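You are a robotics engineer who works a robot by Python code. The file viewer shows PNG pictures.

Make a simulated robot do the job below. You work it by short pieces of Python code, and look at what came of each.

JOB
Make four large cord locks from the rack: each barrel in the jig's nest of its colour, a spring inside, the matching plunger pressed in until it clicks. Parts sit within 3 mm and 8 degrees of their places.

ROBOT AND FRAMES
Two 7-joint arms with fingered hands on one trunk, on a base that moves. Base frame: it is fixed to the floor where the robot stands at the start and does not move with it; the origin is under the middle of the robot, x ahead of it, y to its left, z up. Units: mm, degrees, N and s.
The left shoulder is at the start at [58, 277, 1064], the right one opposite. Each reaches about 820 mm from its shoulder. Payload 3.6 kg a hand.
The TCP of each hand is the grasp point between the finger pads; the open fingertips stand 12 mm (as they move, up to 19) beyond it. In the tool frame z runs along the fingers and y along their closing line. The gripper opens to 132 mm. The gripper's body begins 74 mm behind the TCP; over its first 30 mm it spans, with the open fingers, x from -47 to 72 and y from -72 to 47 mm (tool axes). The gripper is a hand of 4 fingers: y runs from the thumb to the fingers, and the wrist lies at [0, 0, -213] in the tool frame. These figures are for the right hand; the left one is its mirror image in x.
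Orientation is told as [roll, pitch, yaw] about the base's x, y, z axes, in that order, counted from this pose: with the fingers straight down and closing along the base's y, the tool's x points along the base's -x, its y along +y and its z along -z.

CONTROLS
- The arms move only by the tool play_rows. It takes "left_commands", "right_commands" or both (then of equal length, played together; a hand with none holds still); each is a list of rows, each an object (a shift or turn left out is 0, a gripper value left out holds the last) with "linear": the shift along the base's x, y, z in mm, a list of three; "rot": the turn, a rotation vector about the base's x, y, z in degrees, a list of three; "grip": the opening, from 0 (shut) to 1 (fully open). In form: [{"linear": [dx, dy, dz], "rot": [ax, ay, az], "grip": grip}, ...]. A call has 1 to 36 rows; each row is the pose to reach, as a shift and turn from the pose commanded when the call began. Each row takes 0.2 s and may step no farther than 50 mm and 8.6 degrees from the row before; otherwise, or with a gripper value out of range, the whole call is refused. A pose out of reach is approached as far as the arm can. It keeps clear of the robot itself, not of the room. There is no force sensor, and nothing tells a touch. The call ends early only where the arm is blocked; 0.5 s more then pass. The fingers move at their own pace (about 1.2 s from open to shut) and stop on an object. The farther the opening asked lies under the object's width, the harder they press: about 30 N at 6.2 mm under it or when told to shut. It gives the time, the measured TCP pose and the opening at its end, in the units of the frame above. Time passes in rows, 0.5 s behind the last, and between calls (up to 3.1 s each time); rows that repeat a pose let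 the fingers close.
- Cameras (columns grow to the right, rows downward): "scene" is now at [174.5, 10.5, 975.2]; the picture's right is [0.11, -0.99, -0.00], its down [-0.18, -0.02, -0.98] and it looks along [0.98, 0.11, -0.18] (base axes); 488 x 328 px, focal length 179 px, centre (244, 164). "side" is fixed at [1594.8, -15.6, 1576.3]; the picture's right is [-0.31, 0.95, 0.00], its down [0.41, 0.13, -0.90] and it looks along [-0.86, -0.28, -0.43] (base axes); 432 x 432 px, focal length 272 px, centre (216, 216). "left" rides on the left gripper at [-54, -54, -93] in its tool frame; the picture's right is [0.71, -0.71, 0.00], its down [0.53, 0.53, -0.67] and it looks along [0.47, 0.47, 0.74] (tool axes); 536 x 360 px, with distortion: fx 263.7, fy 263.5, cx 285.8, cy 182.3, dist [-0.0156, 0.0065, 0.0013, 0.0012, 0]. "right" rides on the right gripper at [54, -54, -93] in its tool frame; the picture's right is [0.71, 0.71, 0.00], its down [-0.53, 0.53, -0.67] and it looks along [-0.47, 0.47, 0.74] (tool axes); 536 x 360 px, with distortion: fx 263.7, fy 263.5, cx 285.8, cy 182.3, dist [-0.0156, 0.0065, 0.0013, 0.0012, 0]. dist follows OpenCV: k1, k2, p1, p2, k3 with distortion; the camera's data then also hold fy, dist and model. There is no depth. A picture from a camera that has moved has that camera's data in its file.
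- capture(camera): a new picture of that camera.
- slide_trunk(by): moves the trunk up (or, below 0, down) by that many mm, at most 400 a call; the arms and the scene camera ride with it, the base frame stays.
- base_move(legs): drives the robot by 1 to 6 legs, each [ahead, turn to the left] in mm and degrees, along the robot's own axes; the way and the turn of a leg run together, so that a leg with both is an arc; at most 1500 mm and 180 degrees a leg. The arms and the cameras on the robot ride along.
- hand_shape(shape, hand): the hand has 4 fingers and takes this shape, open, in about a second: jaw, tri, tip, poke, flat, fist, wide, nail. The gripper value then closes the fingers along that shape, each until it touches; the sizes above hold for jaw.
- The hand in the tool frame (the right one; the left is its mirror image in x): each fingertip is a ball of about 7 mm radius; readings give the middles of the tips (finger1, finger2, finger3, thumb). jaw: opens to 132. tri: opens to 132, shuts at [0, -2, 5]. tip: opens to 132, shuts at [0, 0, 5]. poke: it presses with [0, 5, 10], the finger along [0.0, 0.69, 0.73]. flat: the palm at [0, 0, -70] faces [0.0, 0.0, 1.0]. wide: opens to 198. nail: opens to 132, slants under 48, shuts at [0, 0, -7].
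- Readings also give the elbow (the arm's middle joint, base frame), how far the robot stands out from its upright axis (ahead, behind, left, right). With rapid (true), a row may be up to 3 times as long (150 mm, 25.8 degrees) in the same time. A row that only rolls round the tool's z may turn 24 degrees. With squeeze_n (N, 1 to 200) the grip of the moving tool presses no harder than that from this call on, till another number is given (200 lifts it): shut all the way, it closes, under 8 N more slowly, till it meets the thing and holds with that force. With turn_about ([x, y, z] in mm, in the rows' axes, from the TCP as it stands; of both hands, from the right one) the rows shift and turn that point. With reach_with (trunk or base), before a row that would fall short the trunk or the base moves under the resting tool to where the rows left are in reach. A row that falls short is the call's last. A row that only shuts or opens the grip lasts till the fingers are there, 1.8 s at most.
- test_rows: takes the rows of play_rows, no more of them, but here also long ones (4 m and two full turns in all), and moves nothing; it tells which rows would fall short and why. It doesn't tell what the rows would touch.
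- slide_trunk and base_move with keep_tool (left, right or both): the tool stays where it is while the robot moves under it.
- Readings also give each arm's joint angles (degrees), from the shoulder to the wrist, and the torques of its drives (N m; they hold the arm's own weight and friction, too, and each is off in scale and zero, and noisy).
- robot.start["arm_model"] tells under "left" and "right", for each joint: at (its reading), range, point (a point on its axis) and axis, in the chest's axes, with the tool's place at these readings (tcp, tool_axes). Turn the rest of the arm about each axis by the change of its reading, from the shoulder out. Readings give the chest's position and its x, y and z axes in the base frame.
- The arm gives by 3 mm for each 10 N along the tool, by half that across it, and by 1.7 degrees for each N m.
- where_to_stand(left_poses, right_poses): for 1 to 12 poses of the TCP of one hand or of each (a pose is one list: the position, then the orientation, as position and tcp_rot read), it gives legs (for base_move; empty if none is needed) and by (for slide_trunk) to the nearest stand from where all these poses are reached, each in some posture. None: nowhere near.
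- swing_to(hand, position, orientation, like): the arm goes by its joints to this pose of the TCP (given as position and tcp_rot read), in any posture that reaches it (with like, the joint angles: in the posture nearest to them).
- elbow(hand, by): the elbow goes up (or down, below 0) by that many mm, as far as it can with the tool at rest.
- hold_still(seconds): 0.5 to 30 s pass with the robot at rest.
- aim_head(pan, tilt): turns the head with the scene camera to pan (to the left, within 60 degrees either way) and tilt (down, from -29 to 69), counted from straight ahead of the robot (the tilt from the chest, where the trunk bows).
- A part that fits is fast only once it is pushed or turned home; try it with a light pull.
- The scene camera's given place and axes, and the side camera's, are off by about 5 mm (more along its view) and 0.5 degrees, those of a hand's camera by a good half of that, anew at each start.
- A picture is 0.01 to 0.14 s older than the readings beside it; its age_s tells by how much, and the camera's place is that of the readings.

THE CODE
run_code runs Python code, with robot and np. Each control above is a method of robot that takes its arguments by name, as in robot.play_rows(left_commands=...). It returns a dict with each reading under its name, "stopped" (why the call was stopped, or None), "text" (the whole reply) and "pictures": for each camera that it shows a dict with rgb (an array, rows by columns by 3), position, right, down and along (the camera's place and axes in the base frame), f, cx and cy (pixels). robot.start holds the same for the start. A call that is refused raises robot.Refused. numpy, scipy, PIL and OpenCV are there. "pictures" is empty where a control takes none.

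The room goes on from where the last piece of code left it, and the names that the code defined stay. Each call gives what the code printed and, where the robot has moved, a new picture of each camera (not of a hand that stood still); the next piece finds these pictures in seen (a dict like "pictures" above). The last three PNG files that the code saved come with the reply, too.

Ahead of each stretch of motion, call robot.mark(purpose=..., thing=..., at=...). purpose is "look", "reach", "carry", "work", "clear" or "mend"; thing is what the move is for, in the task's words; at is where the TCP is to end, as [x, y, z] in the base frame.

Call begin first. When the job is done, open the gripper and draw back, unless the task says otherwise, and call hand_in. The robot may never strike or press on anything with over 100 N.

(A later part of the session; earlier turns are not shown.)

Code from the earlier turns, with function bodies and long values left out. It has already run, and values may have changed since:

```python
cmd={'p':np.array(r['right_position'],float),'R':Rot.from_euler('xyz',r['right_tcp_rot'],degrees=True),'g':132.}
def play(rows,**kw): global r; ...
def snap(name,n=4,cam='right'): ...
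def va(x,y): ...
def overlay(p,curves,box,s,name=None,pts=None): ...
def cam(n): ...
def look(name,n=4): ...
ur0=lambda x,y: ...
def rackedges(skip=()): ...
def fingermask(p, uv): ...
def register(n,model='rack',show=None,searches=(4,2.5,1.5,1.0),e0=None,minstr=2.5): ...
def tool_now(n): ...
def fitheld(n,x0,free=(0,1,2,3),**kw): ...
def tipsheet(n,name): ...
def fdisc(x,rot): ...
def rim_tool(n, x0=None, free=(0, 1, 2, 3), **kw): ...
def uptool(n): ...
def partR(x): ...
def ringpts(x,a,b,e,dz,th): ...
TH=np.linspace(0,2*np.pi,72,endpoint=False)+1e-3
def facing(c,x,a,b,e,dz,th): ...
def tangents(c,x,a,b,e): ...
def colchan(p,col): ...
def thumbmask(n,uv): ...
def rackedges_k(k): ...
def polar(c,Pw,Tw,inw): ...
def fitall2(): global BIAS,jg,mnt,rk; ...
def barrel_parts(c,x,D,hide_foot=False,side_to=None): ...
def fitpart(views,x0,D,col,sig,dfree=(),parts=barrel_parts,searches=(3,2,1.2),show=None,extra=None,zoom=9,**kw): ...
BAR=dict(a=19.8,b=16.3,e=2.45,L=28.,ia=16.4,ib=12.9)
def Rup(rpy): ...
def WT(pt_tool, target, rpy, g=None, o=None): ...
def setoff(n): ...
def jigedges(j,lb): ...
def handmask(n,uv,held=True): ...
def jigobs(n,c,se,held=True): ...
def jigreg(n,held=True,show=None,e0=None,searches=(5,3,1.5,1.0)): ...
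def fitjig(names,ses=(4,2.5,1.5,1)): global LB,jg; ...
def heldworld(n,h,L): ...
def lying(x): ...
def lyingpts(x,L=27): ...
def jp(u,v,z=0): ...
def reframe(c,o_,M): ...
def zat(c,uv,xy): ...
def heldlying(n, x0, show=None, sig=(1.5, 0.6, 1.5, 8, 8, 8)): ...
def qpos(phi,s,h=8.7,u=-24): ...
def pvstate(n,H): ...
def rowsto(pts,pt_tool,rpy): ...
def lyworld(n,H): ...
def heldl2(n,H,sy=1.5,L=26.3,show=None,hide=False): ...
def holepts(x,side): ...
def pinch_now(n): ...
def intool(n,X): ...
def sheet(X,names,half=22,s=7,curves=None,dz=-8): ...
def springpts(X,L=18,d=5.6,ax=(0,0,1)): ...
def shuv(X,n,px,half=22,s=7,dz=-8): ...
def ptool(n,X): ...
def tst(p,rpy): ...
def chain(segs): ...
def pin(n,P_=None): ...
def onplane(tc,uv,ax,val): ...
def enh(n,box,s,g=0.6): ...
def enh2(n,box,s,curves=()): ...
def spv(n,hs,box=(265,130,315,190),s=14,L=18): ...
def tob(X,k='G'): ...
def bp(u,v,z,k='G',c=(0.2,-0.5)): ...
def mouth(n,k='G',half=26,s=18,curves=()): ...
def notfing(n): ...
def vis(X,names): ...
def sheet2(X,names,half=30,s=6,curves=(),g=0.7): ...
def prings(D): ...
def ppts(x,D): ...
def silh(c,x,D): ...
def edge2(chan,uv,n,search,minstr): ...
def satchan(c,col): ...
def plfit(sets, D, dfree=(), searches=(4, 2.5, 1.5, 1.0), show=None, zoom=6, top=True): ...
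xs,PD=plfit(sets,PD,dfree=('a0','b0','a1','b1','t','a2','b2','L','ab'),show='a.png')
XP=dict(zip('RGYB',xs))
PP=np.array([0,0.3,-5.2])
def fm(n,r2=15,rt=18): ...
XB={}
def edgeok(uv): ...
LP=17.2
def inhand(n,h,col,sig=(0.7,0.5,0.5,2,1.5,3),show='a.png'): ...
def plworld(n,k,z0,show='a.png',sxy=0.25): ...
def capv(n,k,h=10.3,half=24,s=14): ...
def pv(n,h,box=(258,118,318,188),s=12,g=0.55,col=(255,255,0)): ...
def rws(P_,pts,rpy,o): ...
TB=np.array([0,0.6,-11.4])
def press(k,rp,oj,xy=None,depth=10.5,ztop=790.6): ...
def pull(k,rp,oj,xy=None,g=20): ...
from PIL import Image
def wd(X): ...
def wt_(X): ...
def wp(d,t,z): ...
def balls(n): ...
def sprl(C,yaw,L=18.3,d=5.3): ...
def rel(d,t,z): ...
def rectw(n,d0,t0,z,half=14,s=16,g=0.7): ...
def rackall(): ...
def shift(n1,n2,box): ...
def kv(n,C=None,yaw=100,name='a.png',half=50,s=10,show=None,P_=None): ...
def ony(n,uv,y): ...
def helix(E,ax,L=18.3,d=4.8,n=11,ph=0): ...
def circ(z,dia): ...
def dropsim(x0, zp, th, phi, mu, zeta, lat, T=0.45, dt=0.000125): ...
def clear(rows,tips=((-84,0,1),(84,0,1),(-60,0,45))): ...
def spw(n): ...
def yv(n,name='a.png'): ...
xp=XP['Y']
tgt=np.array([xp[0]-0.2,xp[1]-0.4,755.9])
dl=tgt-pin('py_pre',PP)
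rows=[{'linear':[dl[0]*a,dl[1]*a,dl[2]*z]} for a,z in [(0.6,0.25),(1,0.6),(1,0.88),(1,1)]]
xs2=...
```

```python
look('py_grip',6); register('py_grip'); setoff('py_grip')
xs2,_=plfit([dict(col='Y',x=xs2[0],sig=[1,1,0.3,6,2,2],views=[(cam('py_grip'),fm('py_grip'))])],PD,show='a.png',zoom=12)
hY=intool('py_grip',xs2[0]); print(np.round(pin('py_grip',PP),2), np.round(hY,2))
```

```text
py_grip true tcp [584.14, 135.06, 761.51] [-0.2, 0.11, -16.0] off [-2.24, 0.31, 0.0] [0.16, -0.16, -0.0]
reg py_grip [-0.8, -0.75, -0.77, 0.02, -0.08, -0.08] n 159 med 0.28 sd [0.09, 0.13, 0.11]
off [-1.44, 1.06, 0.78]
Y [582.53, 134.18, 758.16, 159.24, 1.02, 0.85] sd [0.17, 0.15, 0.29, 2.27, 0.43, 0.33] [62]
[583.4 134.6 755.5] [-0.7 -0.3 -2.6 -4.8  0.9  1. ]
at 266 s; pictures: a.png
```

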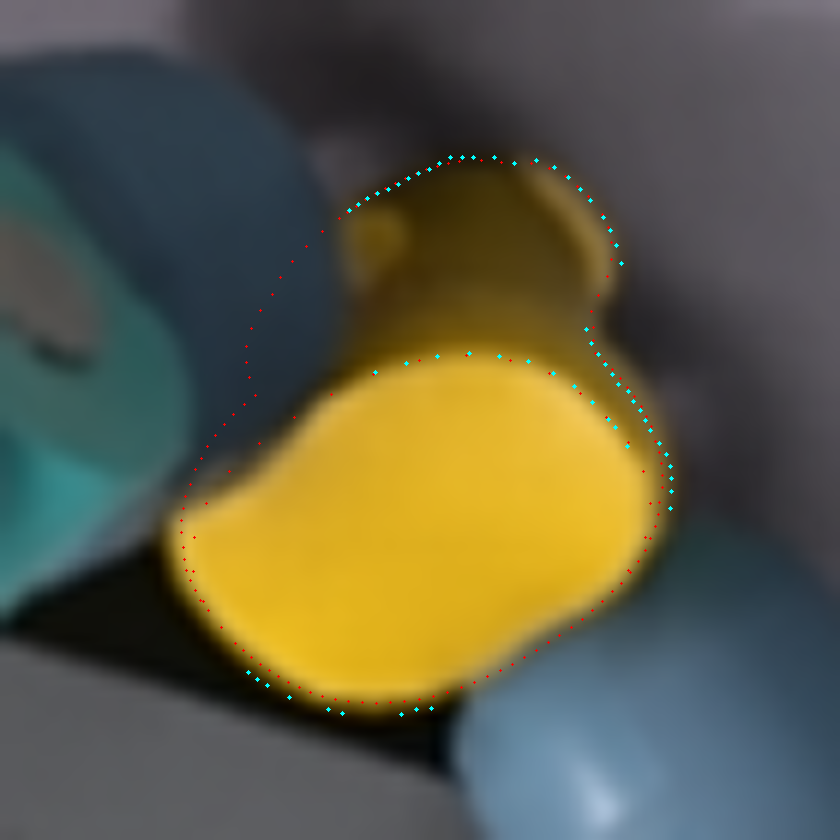

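```python
XB['Y']=np.array([666.35,-112.3,778.5,52.3,0,0]); b=XB['Y']
robot.mark(purpose='carry',thing='yellow plunger',at=[666,-112,794])
FY=hY[:3]+partR(hY)@[0,0,-LP]; rpY=[0,-4.5,55]; oj=np.array([0.3,-0.3,0.8])
wH=WT(FY,[b[0],b[1],782.5],rpY,o=oj); print(FY,wH)
p0=cmd['p'].copy()
rows=chain([([(p0+[0,0,12],-16,None)],6,5),([(p0+[3,-12,36],-13,None),([625,10,822],[0,-2,22],None),(wH[0]+[-4,10,14],[0,-4.5,53],None),(wH[0]+[0,0,5],rpY,None)],30,7.5),([wH],4,5)])
clear(rows,tips=((-86,0,2),(86,0,2),tuple(FY)))
play(rows)
```

```text
[ -1.   -0.1 -19.8] (array([ 666.3, -113. ,  803.1]), [0, -4.5, 55], None)
[582. 135. 764.] [([103.0, 302.0, 766.0], 282), ([172.0, 144.0, 766.0], 143), ([137.0, 224.0, 744.0], 208)]
[582. 135. 768.] [([103.0, 302.0, 770.0], 282), ([172.0, 144.0, 770.0], 143), ([137.0, 224.0, 748.0], 208)]
[582. 135. 772.] [([103.0, 302.0, 774.0], 282), ([172.0, 144.0, 774.0], 143), ([137.0, 224.0, 752.0], 208)]
[582. 135. 774.] [([103.0, 302.0, 776.0], 282), ([172.0, 144.0, 776.0], 143), ([137.0, 224.0, 754.0], 208)]
[583. 130. 787.] [([98.0, 296.0, 790.0], 277), ([170.0, 140.0, 790.0], 139), ([134.0, 219.0, 768.0], 203)]
[587. 116. 802.] [([85.0, 282.0, 804.0], 263), ([167.0, 131.0, 804.0], 130), ([125.0, 207.0, 782.0], 190)]
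[593.  98. 809.] [([67.0, 261.0, 811.0], 243), ([164.0, 119.0, 812.0], 119), ([115.0, 191.0, 789.0], 172)]
[601.  76. 815.] [([48.0, 235.0, 816.0], 217), ([160.0, 105.0, 818.0], 107), ([103.0, 171.0, 795.0], 151)]
[610.  53. 819.] [([27.0, 206.0, 819.0], 190), ([156.0, 92.0, 823.0], 95), ([91.0, 149.0, 799.0], 130)]
[618.  29. 821.] [([7.0, 175.0, 821.0], 159), ([150.0, 79.0, 826.0], 83), ([78.0, 127.0, 802.0], 109)]
[626.   6. 822.] [([-11.0, 146.0, 821.0], 130), ([142.0, 67.0, 827.0], 70), ([65.0, 106.0, 802.0], 89)]
[634. -18. 822.] [([-28.0, 114.0, 820.0], 101), ([133.0, 55.0, 828.0], 58), ([52.0, 84.0, 802.0], 66)]
[642. -43. 821.] [([-46.0, 82.0, 818.0], 68), ([121.0, 43.0, 828.0], 46), ([38.0, 62.0, 801.0], 45)]
[650. -68. 820.] [([-62.0, 49.0, 816.0], 40), ([109.0, 31.0, 828.0], 35), ([24.0, 40.0, 800.0], 29)]
[658. -92. 818.] [([-75.0, 19.0, 814.0], 25), ([96.0, 19.0, 827.0], 29), ([11.0, 19.0, 798.0], 6)]
[ 664. -107.  815.] [([-83.0, 1.0, 810.0], 23), ([88.0, 11.0, 824.0], 25), ([3.0, 6.0, 795.0], -4)]
[ 666. -113.  808.] [([-86.0, -7.0, 803.0], 23), ([85.0, 6.0, 817.0], 18), ([-0.0, -0.0, 788.0], -9)]
[ 666. -113.  807.] [([-86.0, -7.0, 802.0], 22), ([85.0, 6.0, 816.0], 17), ([-0.0, -0.0, 787.0], -9)]
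[ 666. -113.  805.] [([-86.0, -7.0, 801.0], 22), ([85.0, 6.0, 814.0], 15), ([-0.0, -0.0, 786.0], -9)]
[ 666. -113.  804.] [([-86.0, -7.0, 799.0], 21), ([85.0, 6.0, 812.0], 14), ([-0.0, -0.0, 784.0], -9)]
[ 666. -113.  803.] [([-86.0, -7.0, 798.0], 21), ([85.0, 6.0, 812.0], 13), ([-0.0, -0.0, 783.0], -9)]
130 t 270.6 cmd [ 666.3 -113.   803.1] [ 0.  -4.5 55. ] got [667.2, -114.0, 802.7] [0.0, -4.6, 55.2] w 10.5 tips [[85.9, 0.2, -2.0], [0.1, 13.6, 5.8], [-87.1, -0.1, -2.5], [0.1, -12.9, 4.5]] q [45.5, 121.5, -71.3, 125.1, 99.4, -49.3, -75.1] tq [4.42, 9.42, 4.01, -2.12, -0.17, 0.02, 0.06]
at 271 s; pictures: scene, right, side
```

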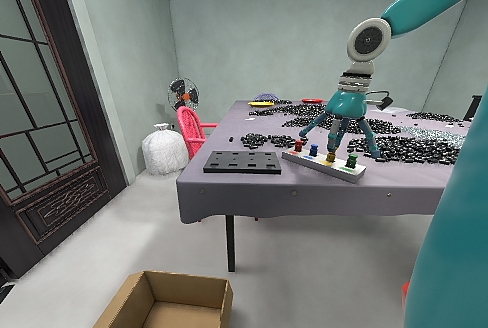

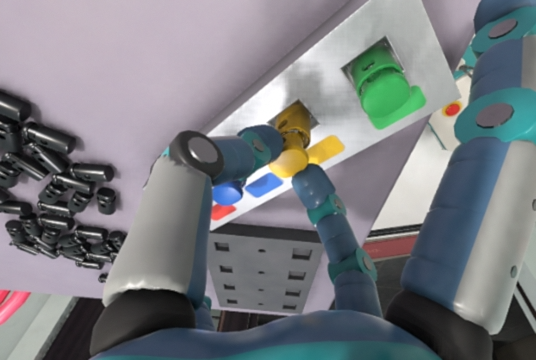

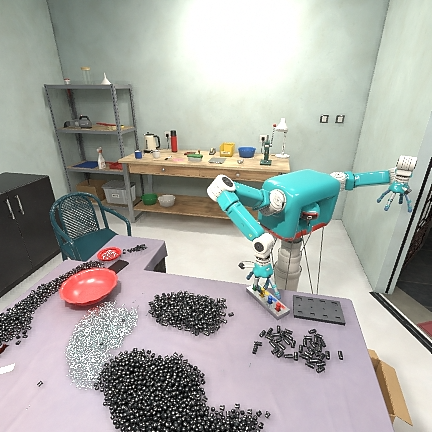

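```python
look('py_hov',6); jigreg('py_hov',held=True,show='b.png'); setoff('py_hov')
hY=inhand('py_hov',hY,'Y',sig=(0.7,0.4,0.4,4,1.5,3)); ft,tp=heldworld('py_hov',hY,LP); print('barrel',b, 'f3',np.round(pin('py_hov',np.array([86,0,2.])),1))
```

```text
py_hov true tcp [667.22, -112.25, 802.25] [0.01, -4.61, 55.19] off [-0.91, -0.74, 0.85] [-0.1, 0.05, -0.19]
jigreg py_hov [0.26, -1.13, -0.67, 0.0, -0.05, -0.07] n 108 med 0.1 sd [0.17, 0.15, 0.17]
off [-1.18, 0.4, 1.52]
Y [-1.08, -0.47, -2.84, -8.68, -1.43, 0.29] sd [0.13, 0.17, 0.26, 1.5, 0.44, 0.37] [69]
tcp [667.48, -113.38, 801.58] foot [668.48, -113.53, 781.52] top [667.39, -114.35, 798.66] yaw 46.5
barrel [ 666.4 -112.3  778.5   52.3    0.     0. ] f3 [716.3 -43.1 810.5]
at 271 s; pictures: b.png, a.png
```

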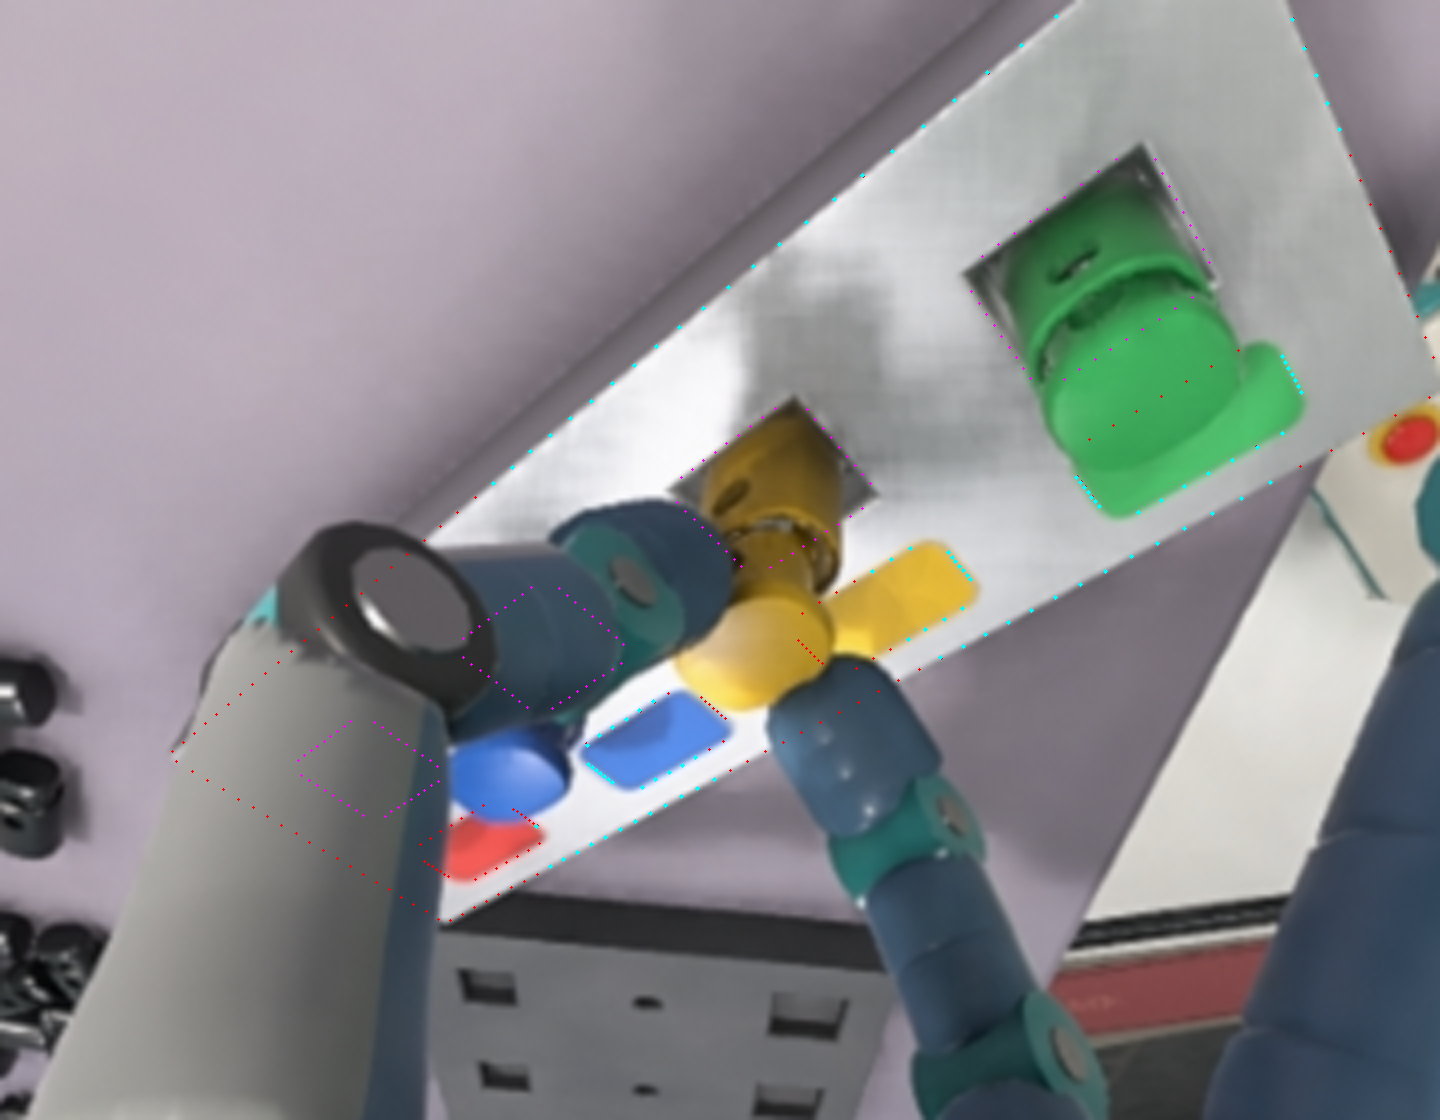

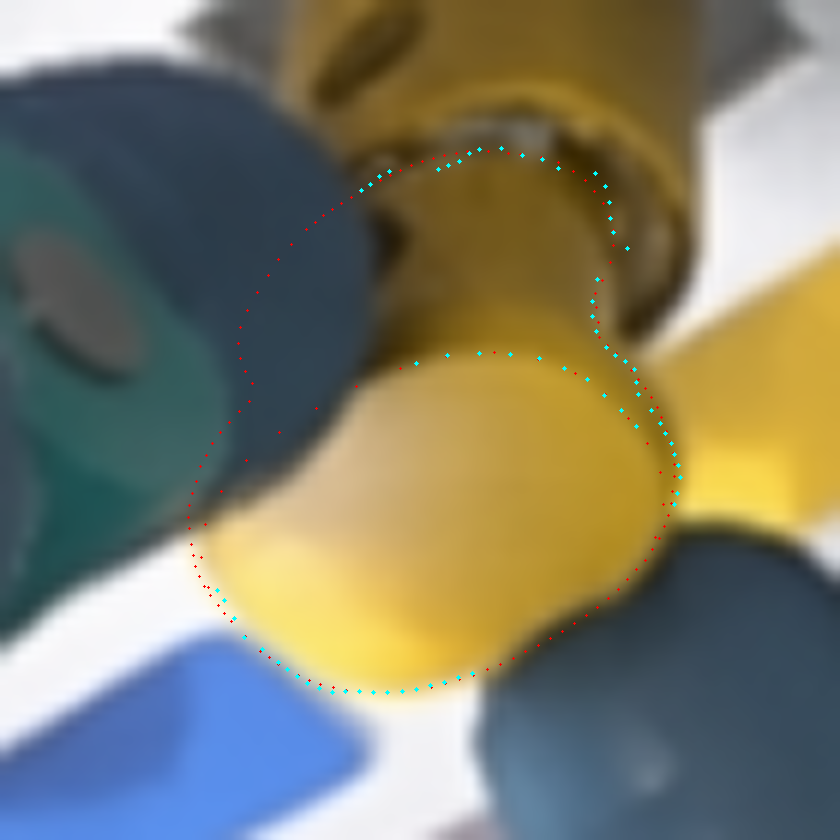

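```python
FY=hY[:3]+partR(hY)@[0,0,-LP]; rpY=[0,-4.5,59.3]; oj=np.array([-0.7,0.15,1.2])
rows=rws(FY,[[b[0]+0.6,b[1]-0.3,781.2],[b[0],b[1],780.2],[b[0],b[1],779.4]],rpY,oj)
rows[0]['rot']=(np.array(rows[0]['rot'])*0.7).tolist()
play(rows)
look('py_in0',6); jigreg('py_in0',held=True); setoff('py_in0'); ft,tp=heldworld('py_in0',hY,LP)
Image.fromarray(np.hstack([pv('py_in0',hY),overlay(cam('py_in0'),[(ringpts(b,BAR['a'],BAR['b'],BAR['e'],0,TH)[0],(0,255,0)),(ringpts(b,BAR['ia'],BAR['ib'],BAR['e'],0,TH)[0],(0,255,255))],(258,118,318,188),12)])).save('a.png')
```

```text
131 t 271.7 cmd [ 664.7 -112.   800.7] [ 0.  -4.5 59.3] got [665.1, -113.0, 799.5] [0.0, -4.5, 59.2] w 10.5 tips [[85.9, 0.2, -2.0], [0.1, 13.6, 5.8], [-87.1, -0.1, -2.5], [0.1, -12.9, 4.5]] q [45.4, 121.1, -71.4, 125.4, 99.2, -49.1, -78.8] tq [4.96, 10.1, 4.39, -1.53, -0.2, -0.06, 0.03]
py_in0 true tcp [664.25, -110.94, 798.79] [0.11, -4.46, 59.25] off [0.41, -1.1, 1.87] [-0.02, -0.11, 0.04]
jigreg py_in0 [0.48, -1.29, -0.0, 0.03, -0.11, -0.01] n 115 med 0.08 sd [0.15, 0.14, 0.16]
off [-0.07, 0.19, 1.88]
tcp [664.74, -112.23, 798.78] foot [665.68, -112.33, 778.72] top [664.7, -113.2, 795.87] yaw 50.5
at 272 s; pictures: scene, right, side, a.png
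```

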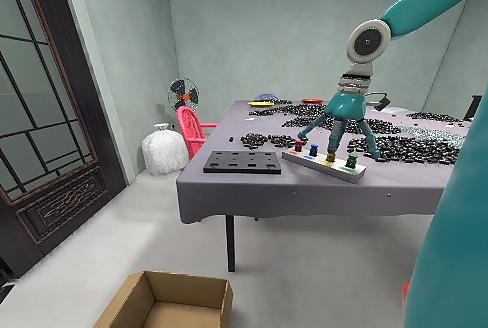

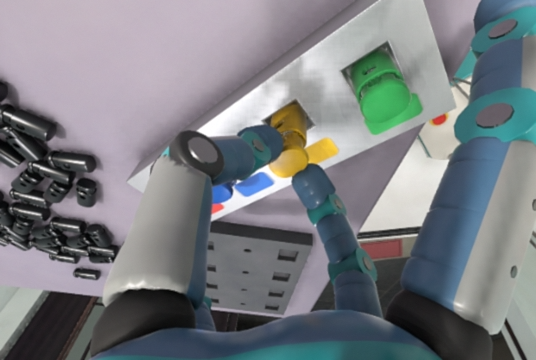

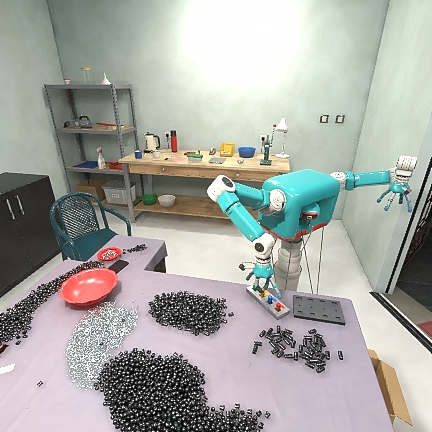

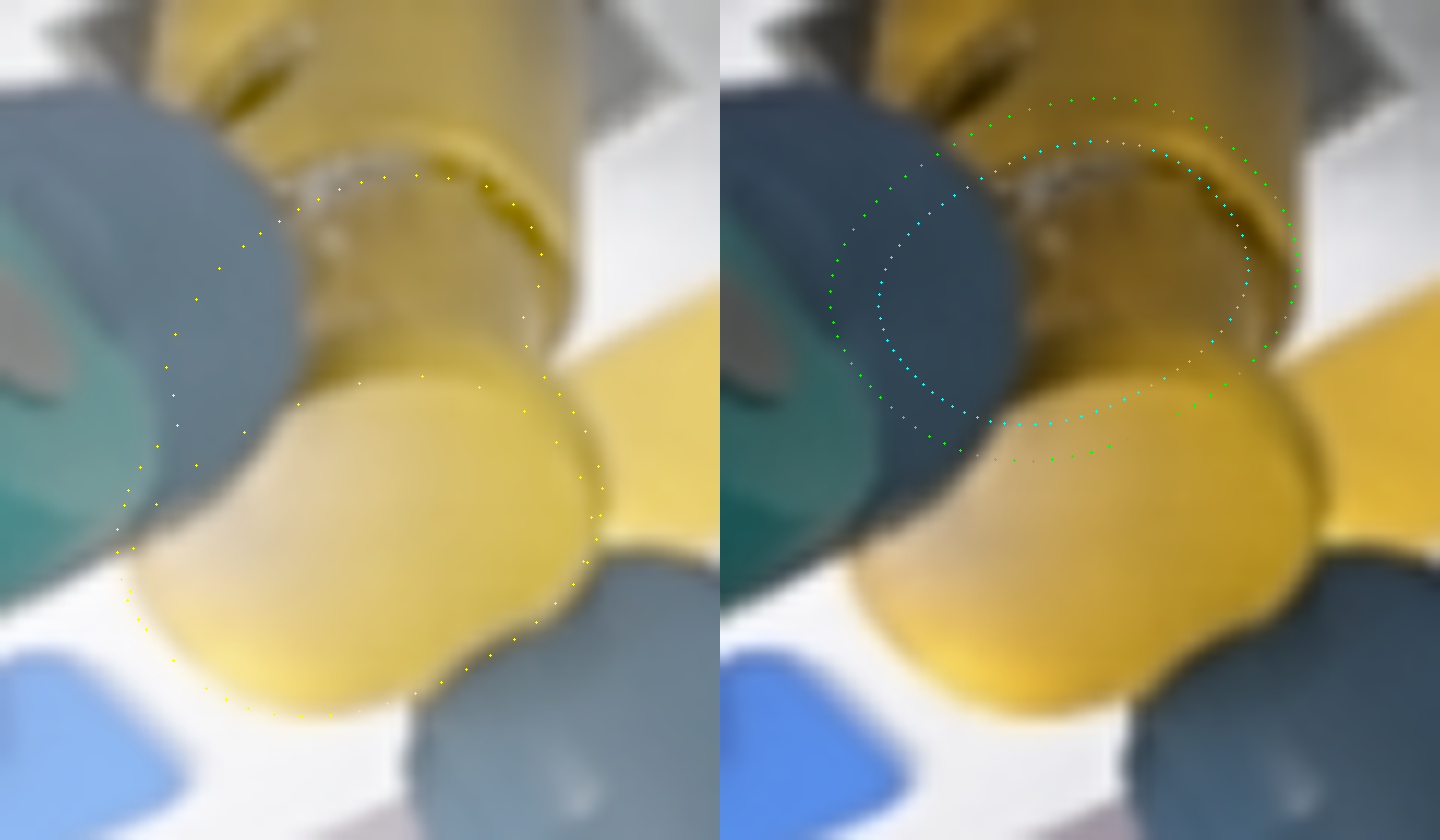

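```python
play([{'linear':[0.45,0.15,-0.7]},{'linear':[0.6,0.2,-2.2]},{'linear':[0.7,0.25,-3.8]},{'linear':[0.7,0.25,-4.8]}])
look('py_in1',6); jigreg('py_in1',held=True); setoff('py_in1'); ft,tp=heldworld('py_in1',hY,LP)
Image.fromarray(np.hstack([pv('py_in1',hY),overlay(cam('py_in1'),[(ringpts(b,BAR['a'],BAR['b'],BAR['e'],0,TH)[0],(0,255,0)),(ringpts(b,BAR['ia'],BAR['ib'],BAR['e'],0,TH)[0],(0,255,255))],(258,118,318,188),12)])).save('a.png')
```

```text
132 t 272.7 cmd [ 665.4 -111.8  795.9] [ 0.  -4.5 59.3] got [666.7, -113.4, 795.5] [0.0, -4.5, 59.2] w 10.5 tips [[85.9, 0.2, -2.0], [0.1, 13.6, 5.8], [-87.1, -0.1, -2.5], [0.1, -12.9, 4.5]] q [44.9, 120.6, -71.7, 125.0, 98.6, -48.5, -78.7] tq [3.91, 8.86, 3.43, -1.38, -0.18, -0.06, 0.03]
py_in1 true tcp [667.57, -111.69, 794.81] [0.03, -4.56, 59.3] off [-2.21, -0.1, 1.05] [-0.06, 0.01, -0.0]
jigreg py_in1 [-1.44, -0.72, -0.27, 0.01, -0.08, -0.08] n 110 med 0.09 sd [0.15, 0.14, 0.17]
off [-0.76, 0.62, 1.33]
tcp [666.13, -112.41, 794.53] foot [667.12, -112.5, 774.47] top [666.1, -113.39, 791.62] yaw 50.6
at 273 s; pictures: scene, right, side, a.png
```

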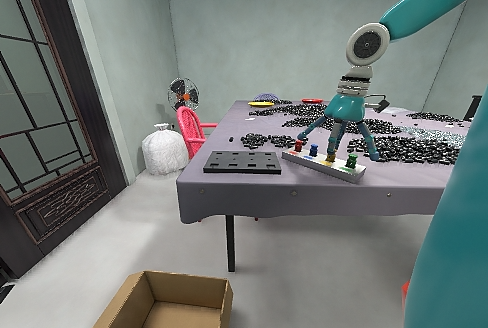

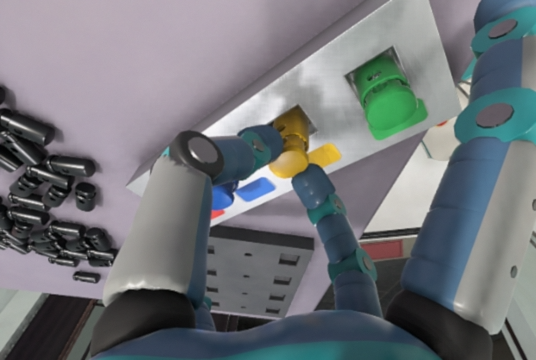

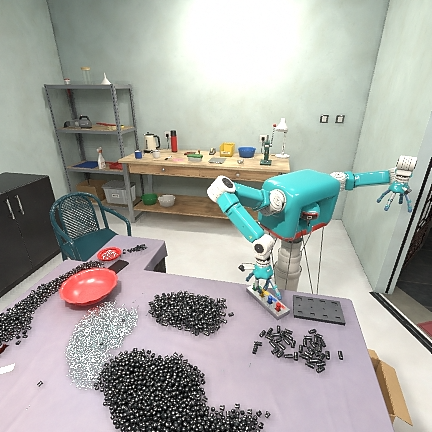

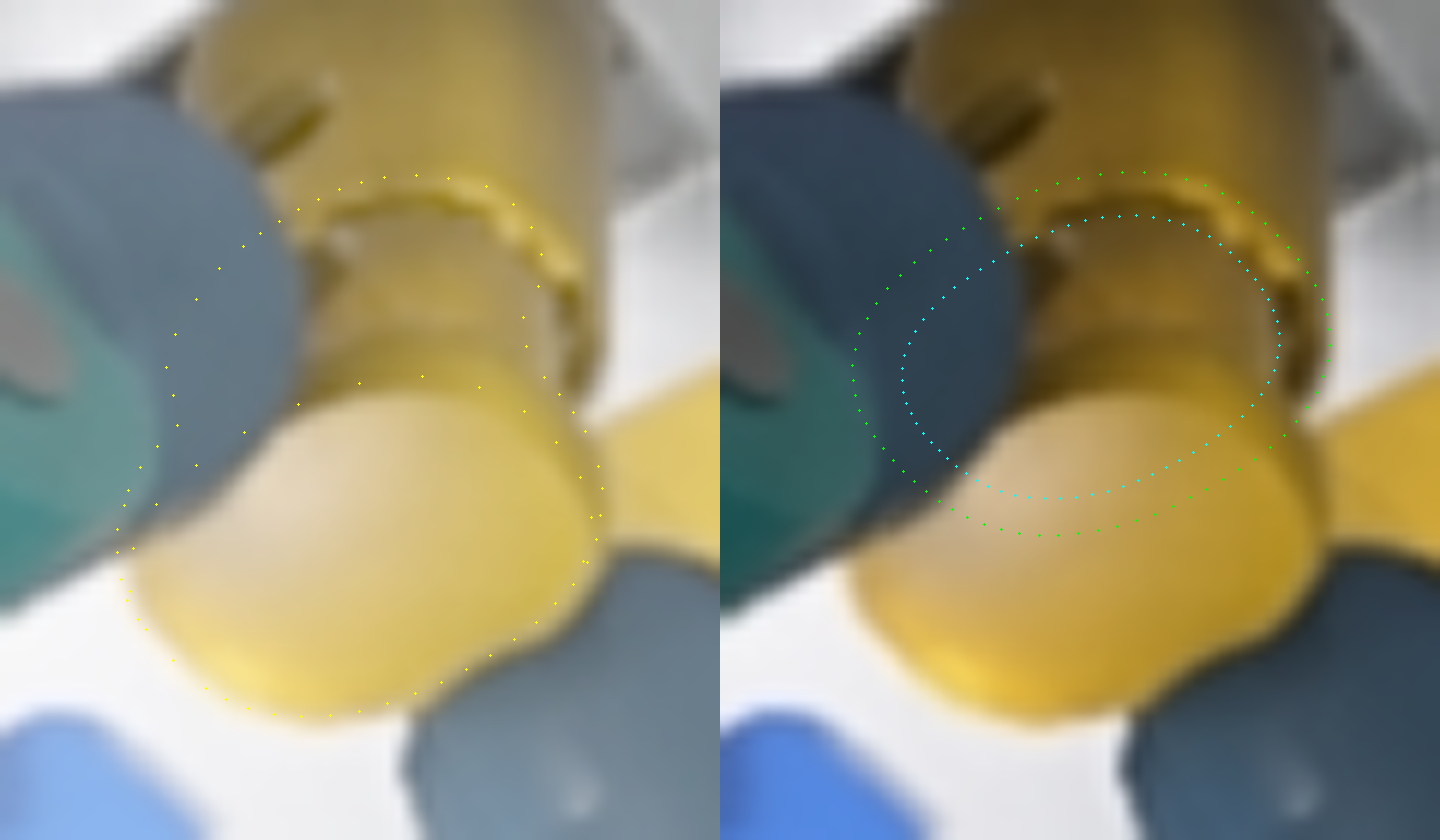

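```python
h2=inhand('py_in1',hY,'Y',sig=(0.7,0.3,1.5,4,1.0,5)); heldworld('py_in1',h2,LP)
ims=[capv('py_in1','Y',h=13.0,half=26,s=12),capv('pg_in1','G',h=12.2,half=26,s=12)]
Image.fromarray(np.hstack(ims)).save('b.png')
ps=snap('sc_r',8,'scene'); Image.fromarray(ps['rgb'][125:180,290:370]).resize((1200,825),Image.BICUBIC).save('c.png')
```

```text
Y [-1.12, -0.6, -2.08, -1.69, -2.64, 5.52] sd [0.14, 0.19, 0.3, 1.59, 0.47, 0.33] [62]
tcp [666.13, -112.41, 794.53] foot [666.69, -114.18, 775.19] top [666.16, -113.54, 792.37] yaw 57.6
at 273 s; pictures: a.png, b.png, c.png
```

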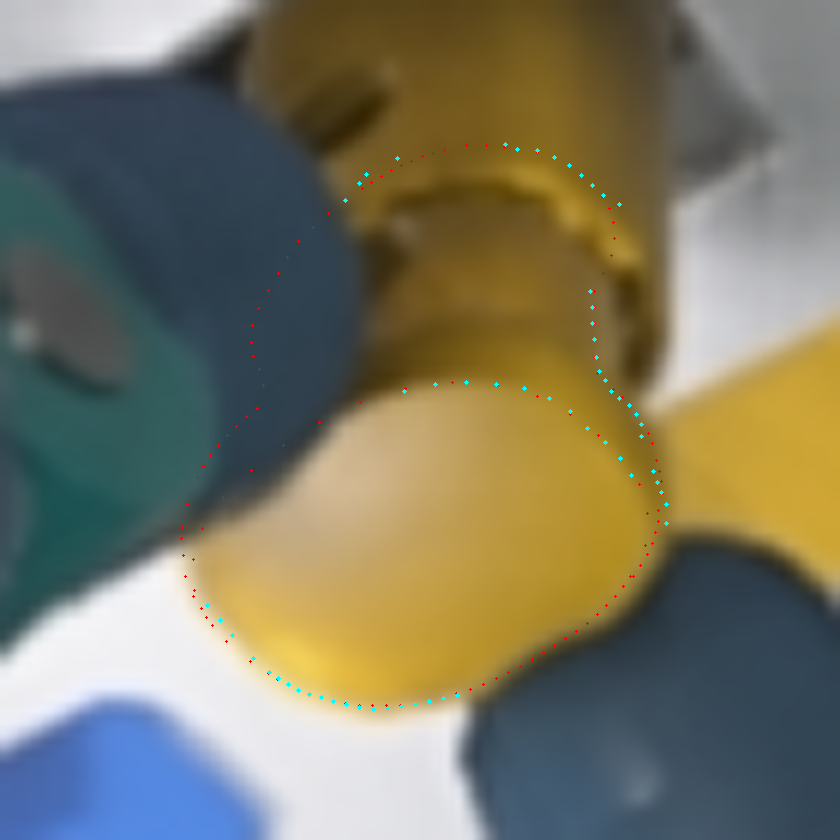

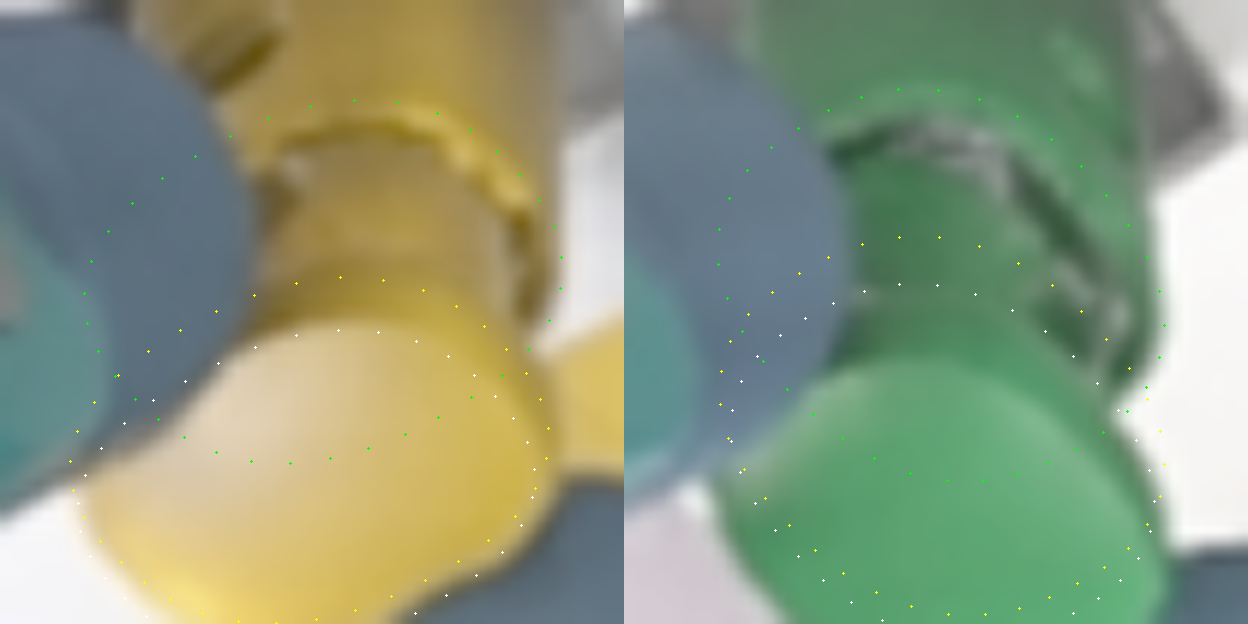

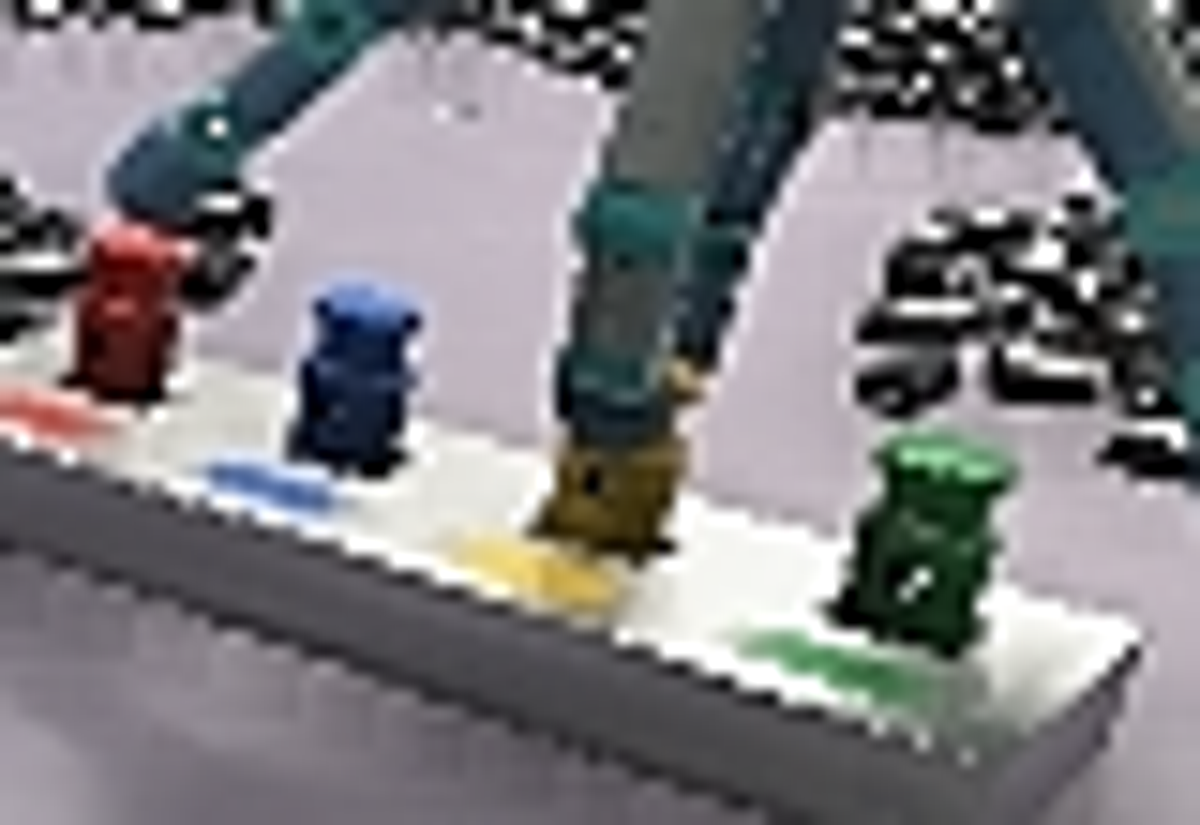

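```python
play([{'grip':20/132}])
```

```text
133 t 274.0 cmd [ 665.4 -111.8  795.9] [ 0.  -4.5 59.3] got [666.2, -112.3, 794.9] [0.0, -4.5, 59.2] w 19.1 tips [[96.0, 0.0, -8.7], [-0.1, 17.9, 5.5], [-95.1, 0.0, -8.2], [-0.4, -16.9, 5.7]] q [44.9, 120.5, -71.7, 125.0, 98.5, -48.5, -78.6] tq [5.26, 9.64, 4.11, -1.88, -0.12, -0.03, -0.02]
at 274 s; pictures: scene, right, side
```

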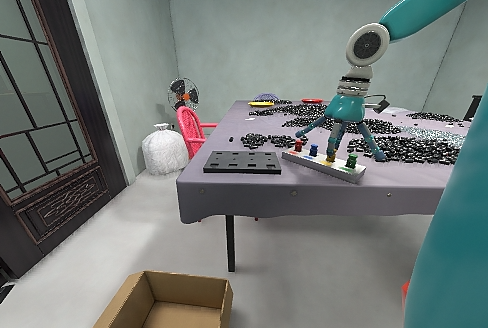

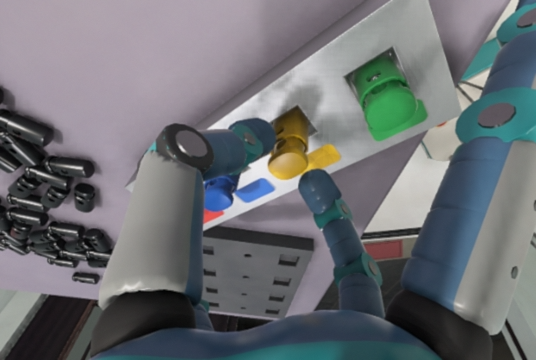

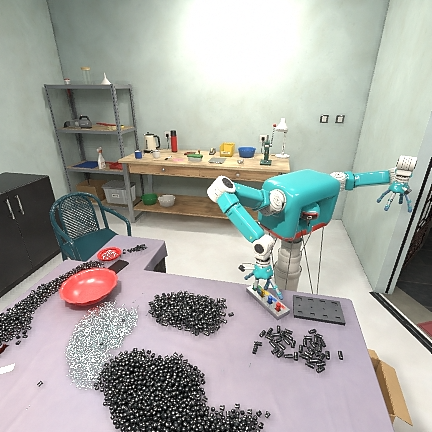

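```python
look('py_rel',6); jigreg('py_rel',held=True); setoff('py_rel')
xY=plworld('py_rel','Y',790.8,sxy=0.4)
Image.fromarray(np.hstack([capv('py_rel','Y',h=12.1,half=26,s=12),capv('pg_rel','G',h=12.1,half=26,s=12)])).save('b.png')
```

```text
py_rel true tcp [666.25, -112.47, 793.35] [0.1, -4.53, 59.29] off [-0.89, 0.68, 2.51] [-0.07, -0.07, -0.0]
jigreg py_rel [-0.35, -0.09, 0.33, 0.01, -0.07, -0.06] n 106 med 0.09 sd [0.15, 0.14, 0.17]
off [-0.53, 0.78, 2.18]
Y [665.82, -111.81, 790.6, 55.64, -1.02, -0.32] sd [0.07, 0.3, 0.35, 1.43, 0.52, 0.55] [72]
at 274 s; pictures: a.png, b.png
```

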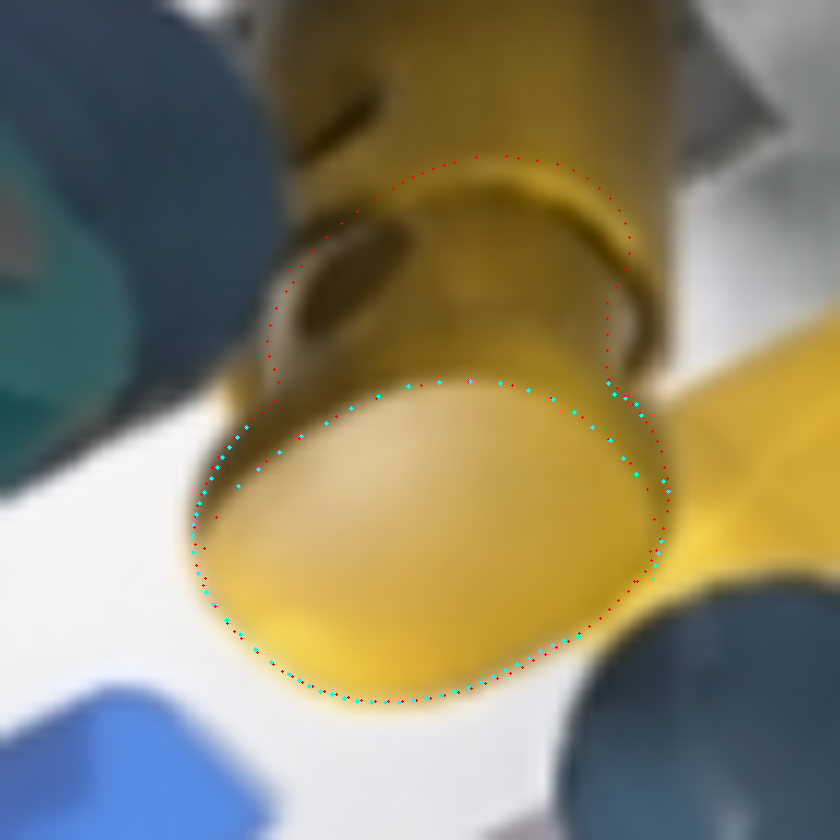

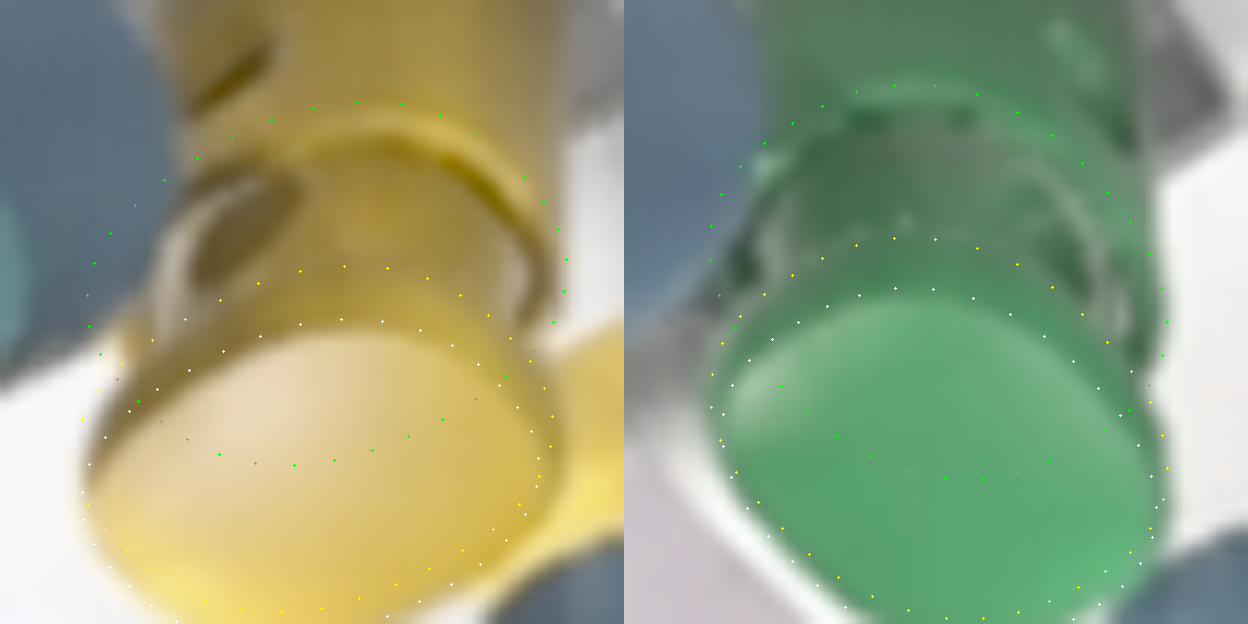

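```python
rpP=[0,-6,60]; ojY=np.array([-0.4,0.5,1.5]); xyY=np.array([666.1,-112.05])
press('Y',rpP,ojY,xy=xyY+0.7*np.array([0.5,0.866]))
look('py_p',6); jigreg('py_p',held=True); setoff('py_p'); print('tips bottom',np.round(pin('py_p',TB),1))
Image.fromarray(np.hstack([capv('py_p','Y',h=8,half=30,s=11),capv('pg_p','G',h=8,half=30,s=11)])).save('b.png')
for n in ('pg_p','pb_p','pr_p3'): print(n,np.round(pin(n,TB),1))
```

```text
134 t 276.9 cmd [ 666.  -112.3  792.9] [ 0. -6. 60.] got [667.2, -111.6, 803.2] [-0.5, -6.2, 59.9] w 0.0 tips [[84.7, 0.0, 0.2], [-0.1, 3.2, 4.7], [-85.2, -0.5, -0.4], [0.5, -4.4, 3.6]] q [44.9, 121.9, -71.6, 125.8, 98.4, -46.9, -79.2] tq [-2.39, 2.74, -0.43, -0.28, -0.05, -0.1, 0.05]
py_p true tcp [665.52, -111.57, 800.23] [-0.47, -6.1, 59.84] off [0.46, -0.71, -7.29] [0.15, 0.45, 0.21]
jigreg py_p [0.71, 0.15, 0.87, 0.05, -0.13, -0.02] n 108 med 0.09 sd [0.15, 0.14, 0.17]
off [-0.25, -0.86, -8.16]
tips bottom [ 666.4 -110.1  789.8]
pg_p [ 636.2 -149.1  788.8]
pb_p [696.7 -74.1 789.4]
pr_p3 [727.4 -37.1 789.1]
at 277 s; pictures: scene, right, side, b.png
```

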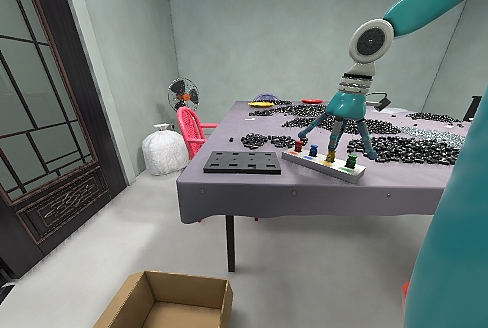

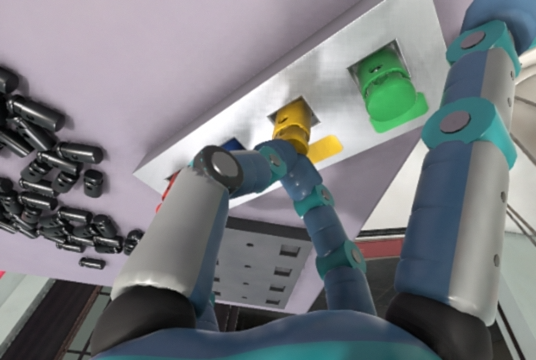

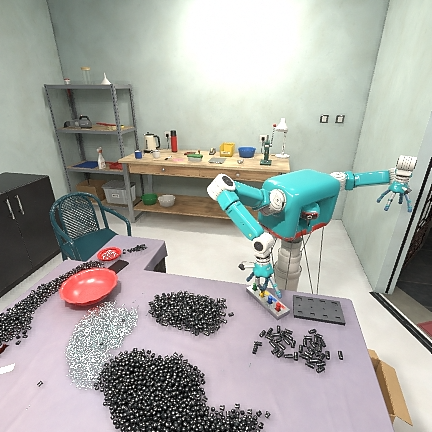

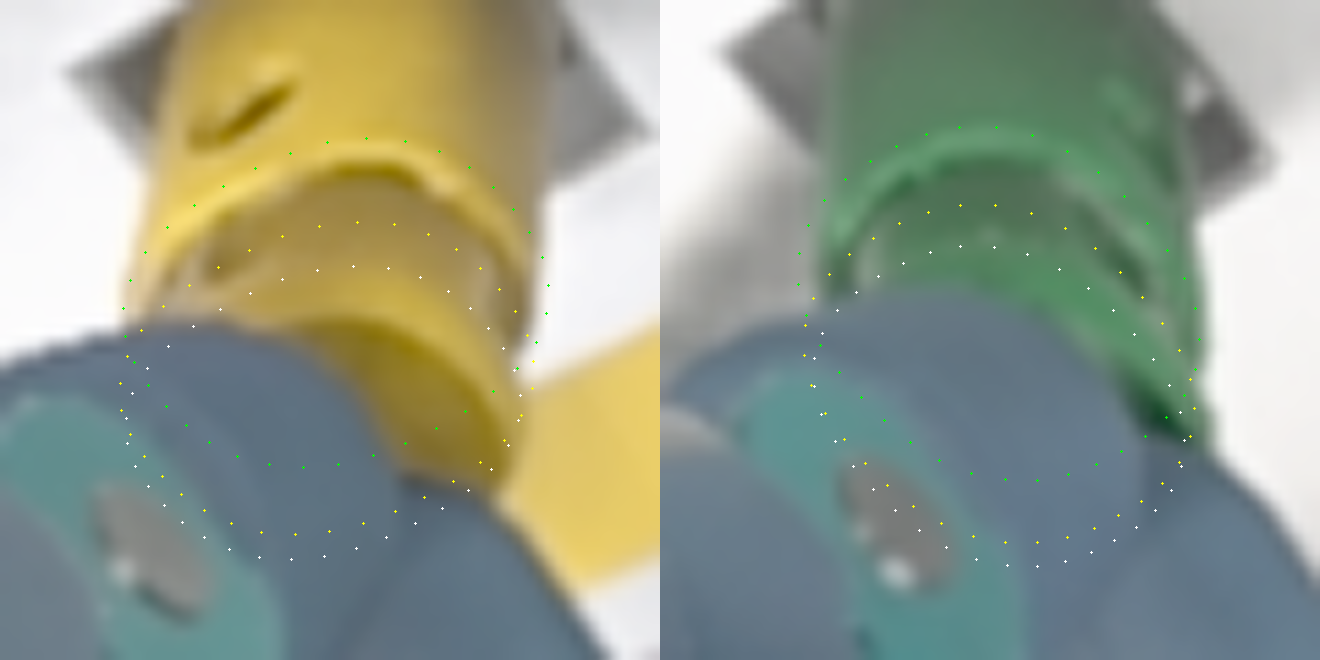

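```python
rpL=[0,-5,51.5]; ojY=np.array([-0.4,0.3,1.3])
robot.mark(purpose='work',thing='yellow plunger',at=[666,-112,793.5])
def pull2(k,rp,oj,xy,g=20):
    rows=[{'linear':[0,0,4]},{'linear':[0,0,9.5]}]+rws(PP,[[*xy,799]],[0,-5.5,56],oj)
    rows.append(dict(rows[-1],grip=g/132))
    rows+=rws(PP,[[*xy,z] for z in (796,791.5,789,787.8)],rp,oj)
    play(rows,squeeze_n=3)
pull2('Y',rpL,ojY,xyY)
look('py_t0',6); jigreg('py_t0',held=True); setoff('py_t0'); print(np.round(pin('py_t0',PP),1))
xY=plworld('py_t0','Y',789.5,sxy=0.4)
Image.fromarray(np.hstack([capv('py_t0','Y',h=10.9,half=26,s=12),capv('pg_t0','G',h=10.9,half=26,s=12)])).save('b.png')
```

```text
135 t 279.5 cmd [ 665.7 -112.3  794.3] [ 0.  -5.  51.5] got [665.6, -112.8, 793.4] [0.2, -4.9, 51.5] w 18.8 tips [[96.5, 0.3, -10.1], [-0.1, 16.0, 5.2], [-95.4, 0.1, -9.0], [0.1, -15.4, 6.3]] q [43.7, 120.6, -71.0, 125.5, 97.4, -47.6, -69.7] tq [4.44, 9.52, 3.8, -1.37, -0.2, 0.07, 0.01]
py_t0 true tcp [666.77, -113.3, 793.65] [0.14, -4.86, 51.62] off [-1.11, 1.01, 0.63] [0.02, -0.2, -0.13]
jigreg py_t0 [-0.87, 0.93, -1.21, 0.0, -0.03, -0.07] n 107 med 0.09 sd [0.16, 0.14, 0.17]
off [-0.24, 0.08, 1.85]
[ 665.9 -111.8  787.3]
Y [666.24, -111.94, 790.26, 53.86, -0.95, 0.46] sd [0.04, 0.3, 0.34, 1.43, 0.54, 0.6] [71]
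at 280 s; pictures: scene, right, side, a.png, b.png
```

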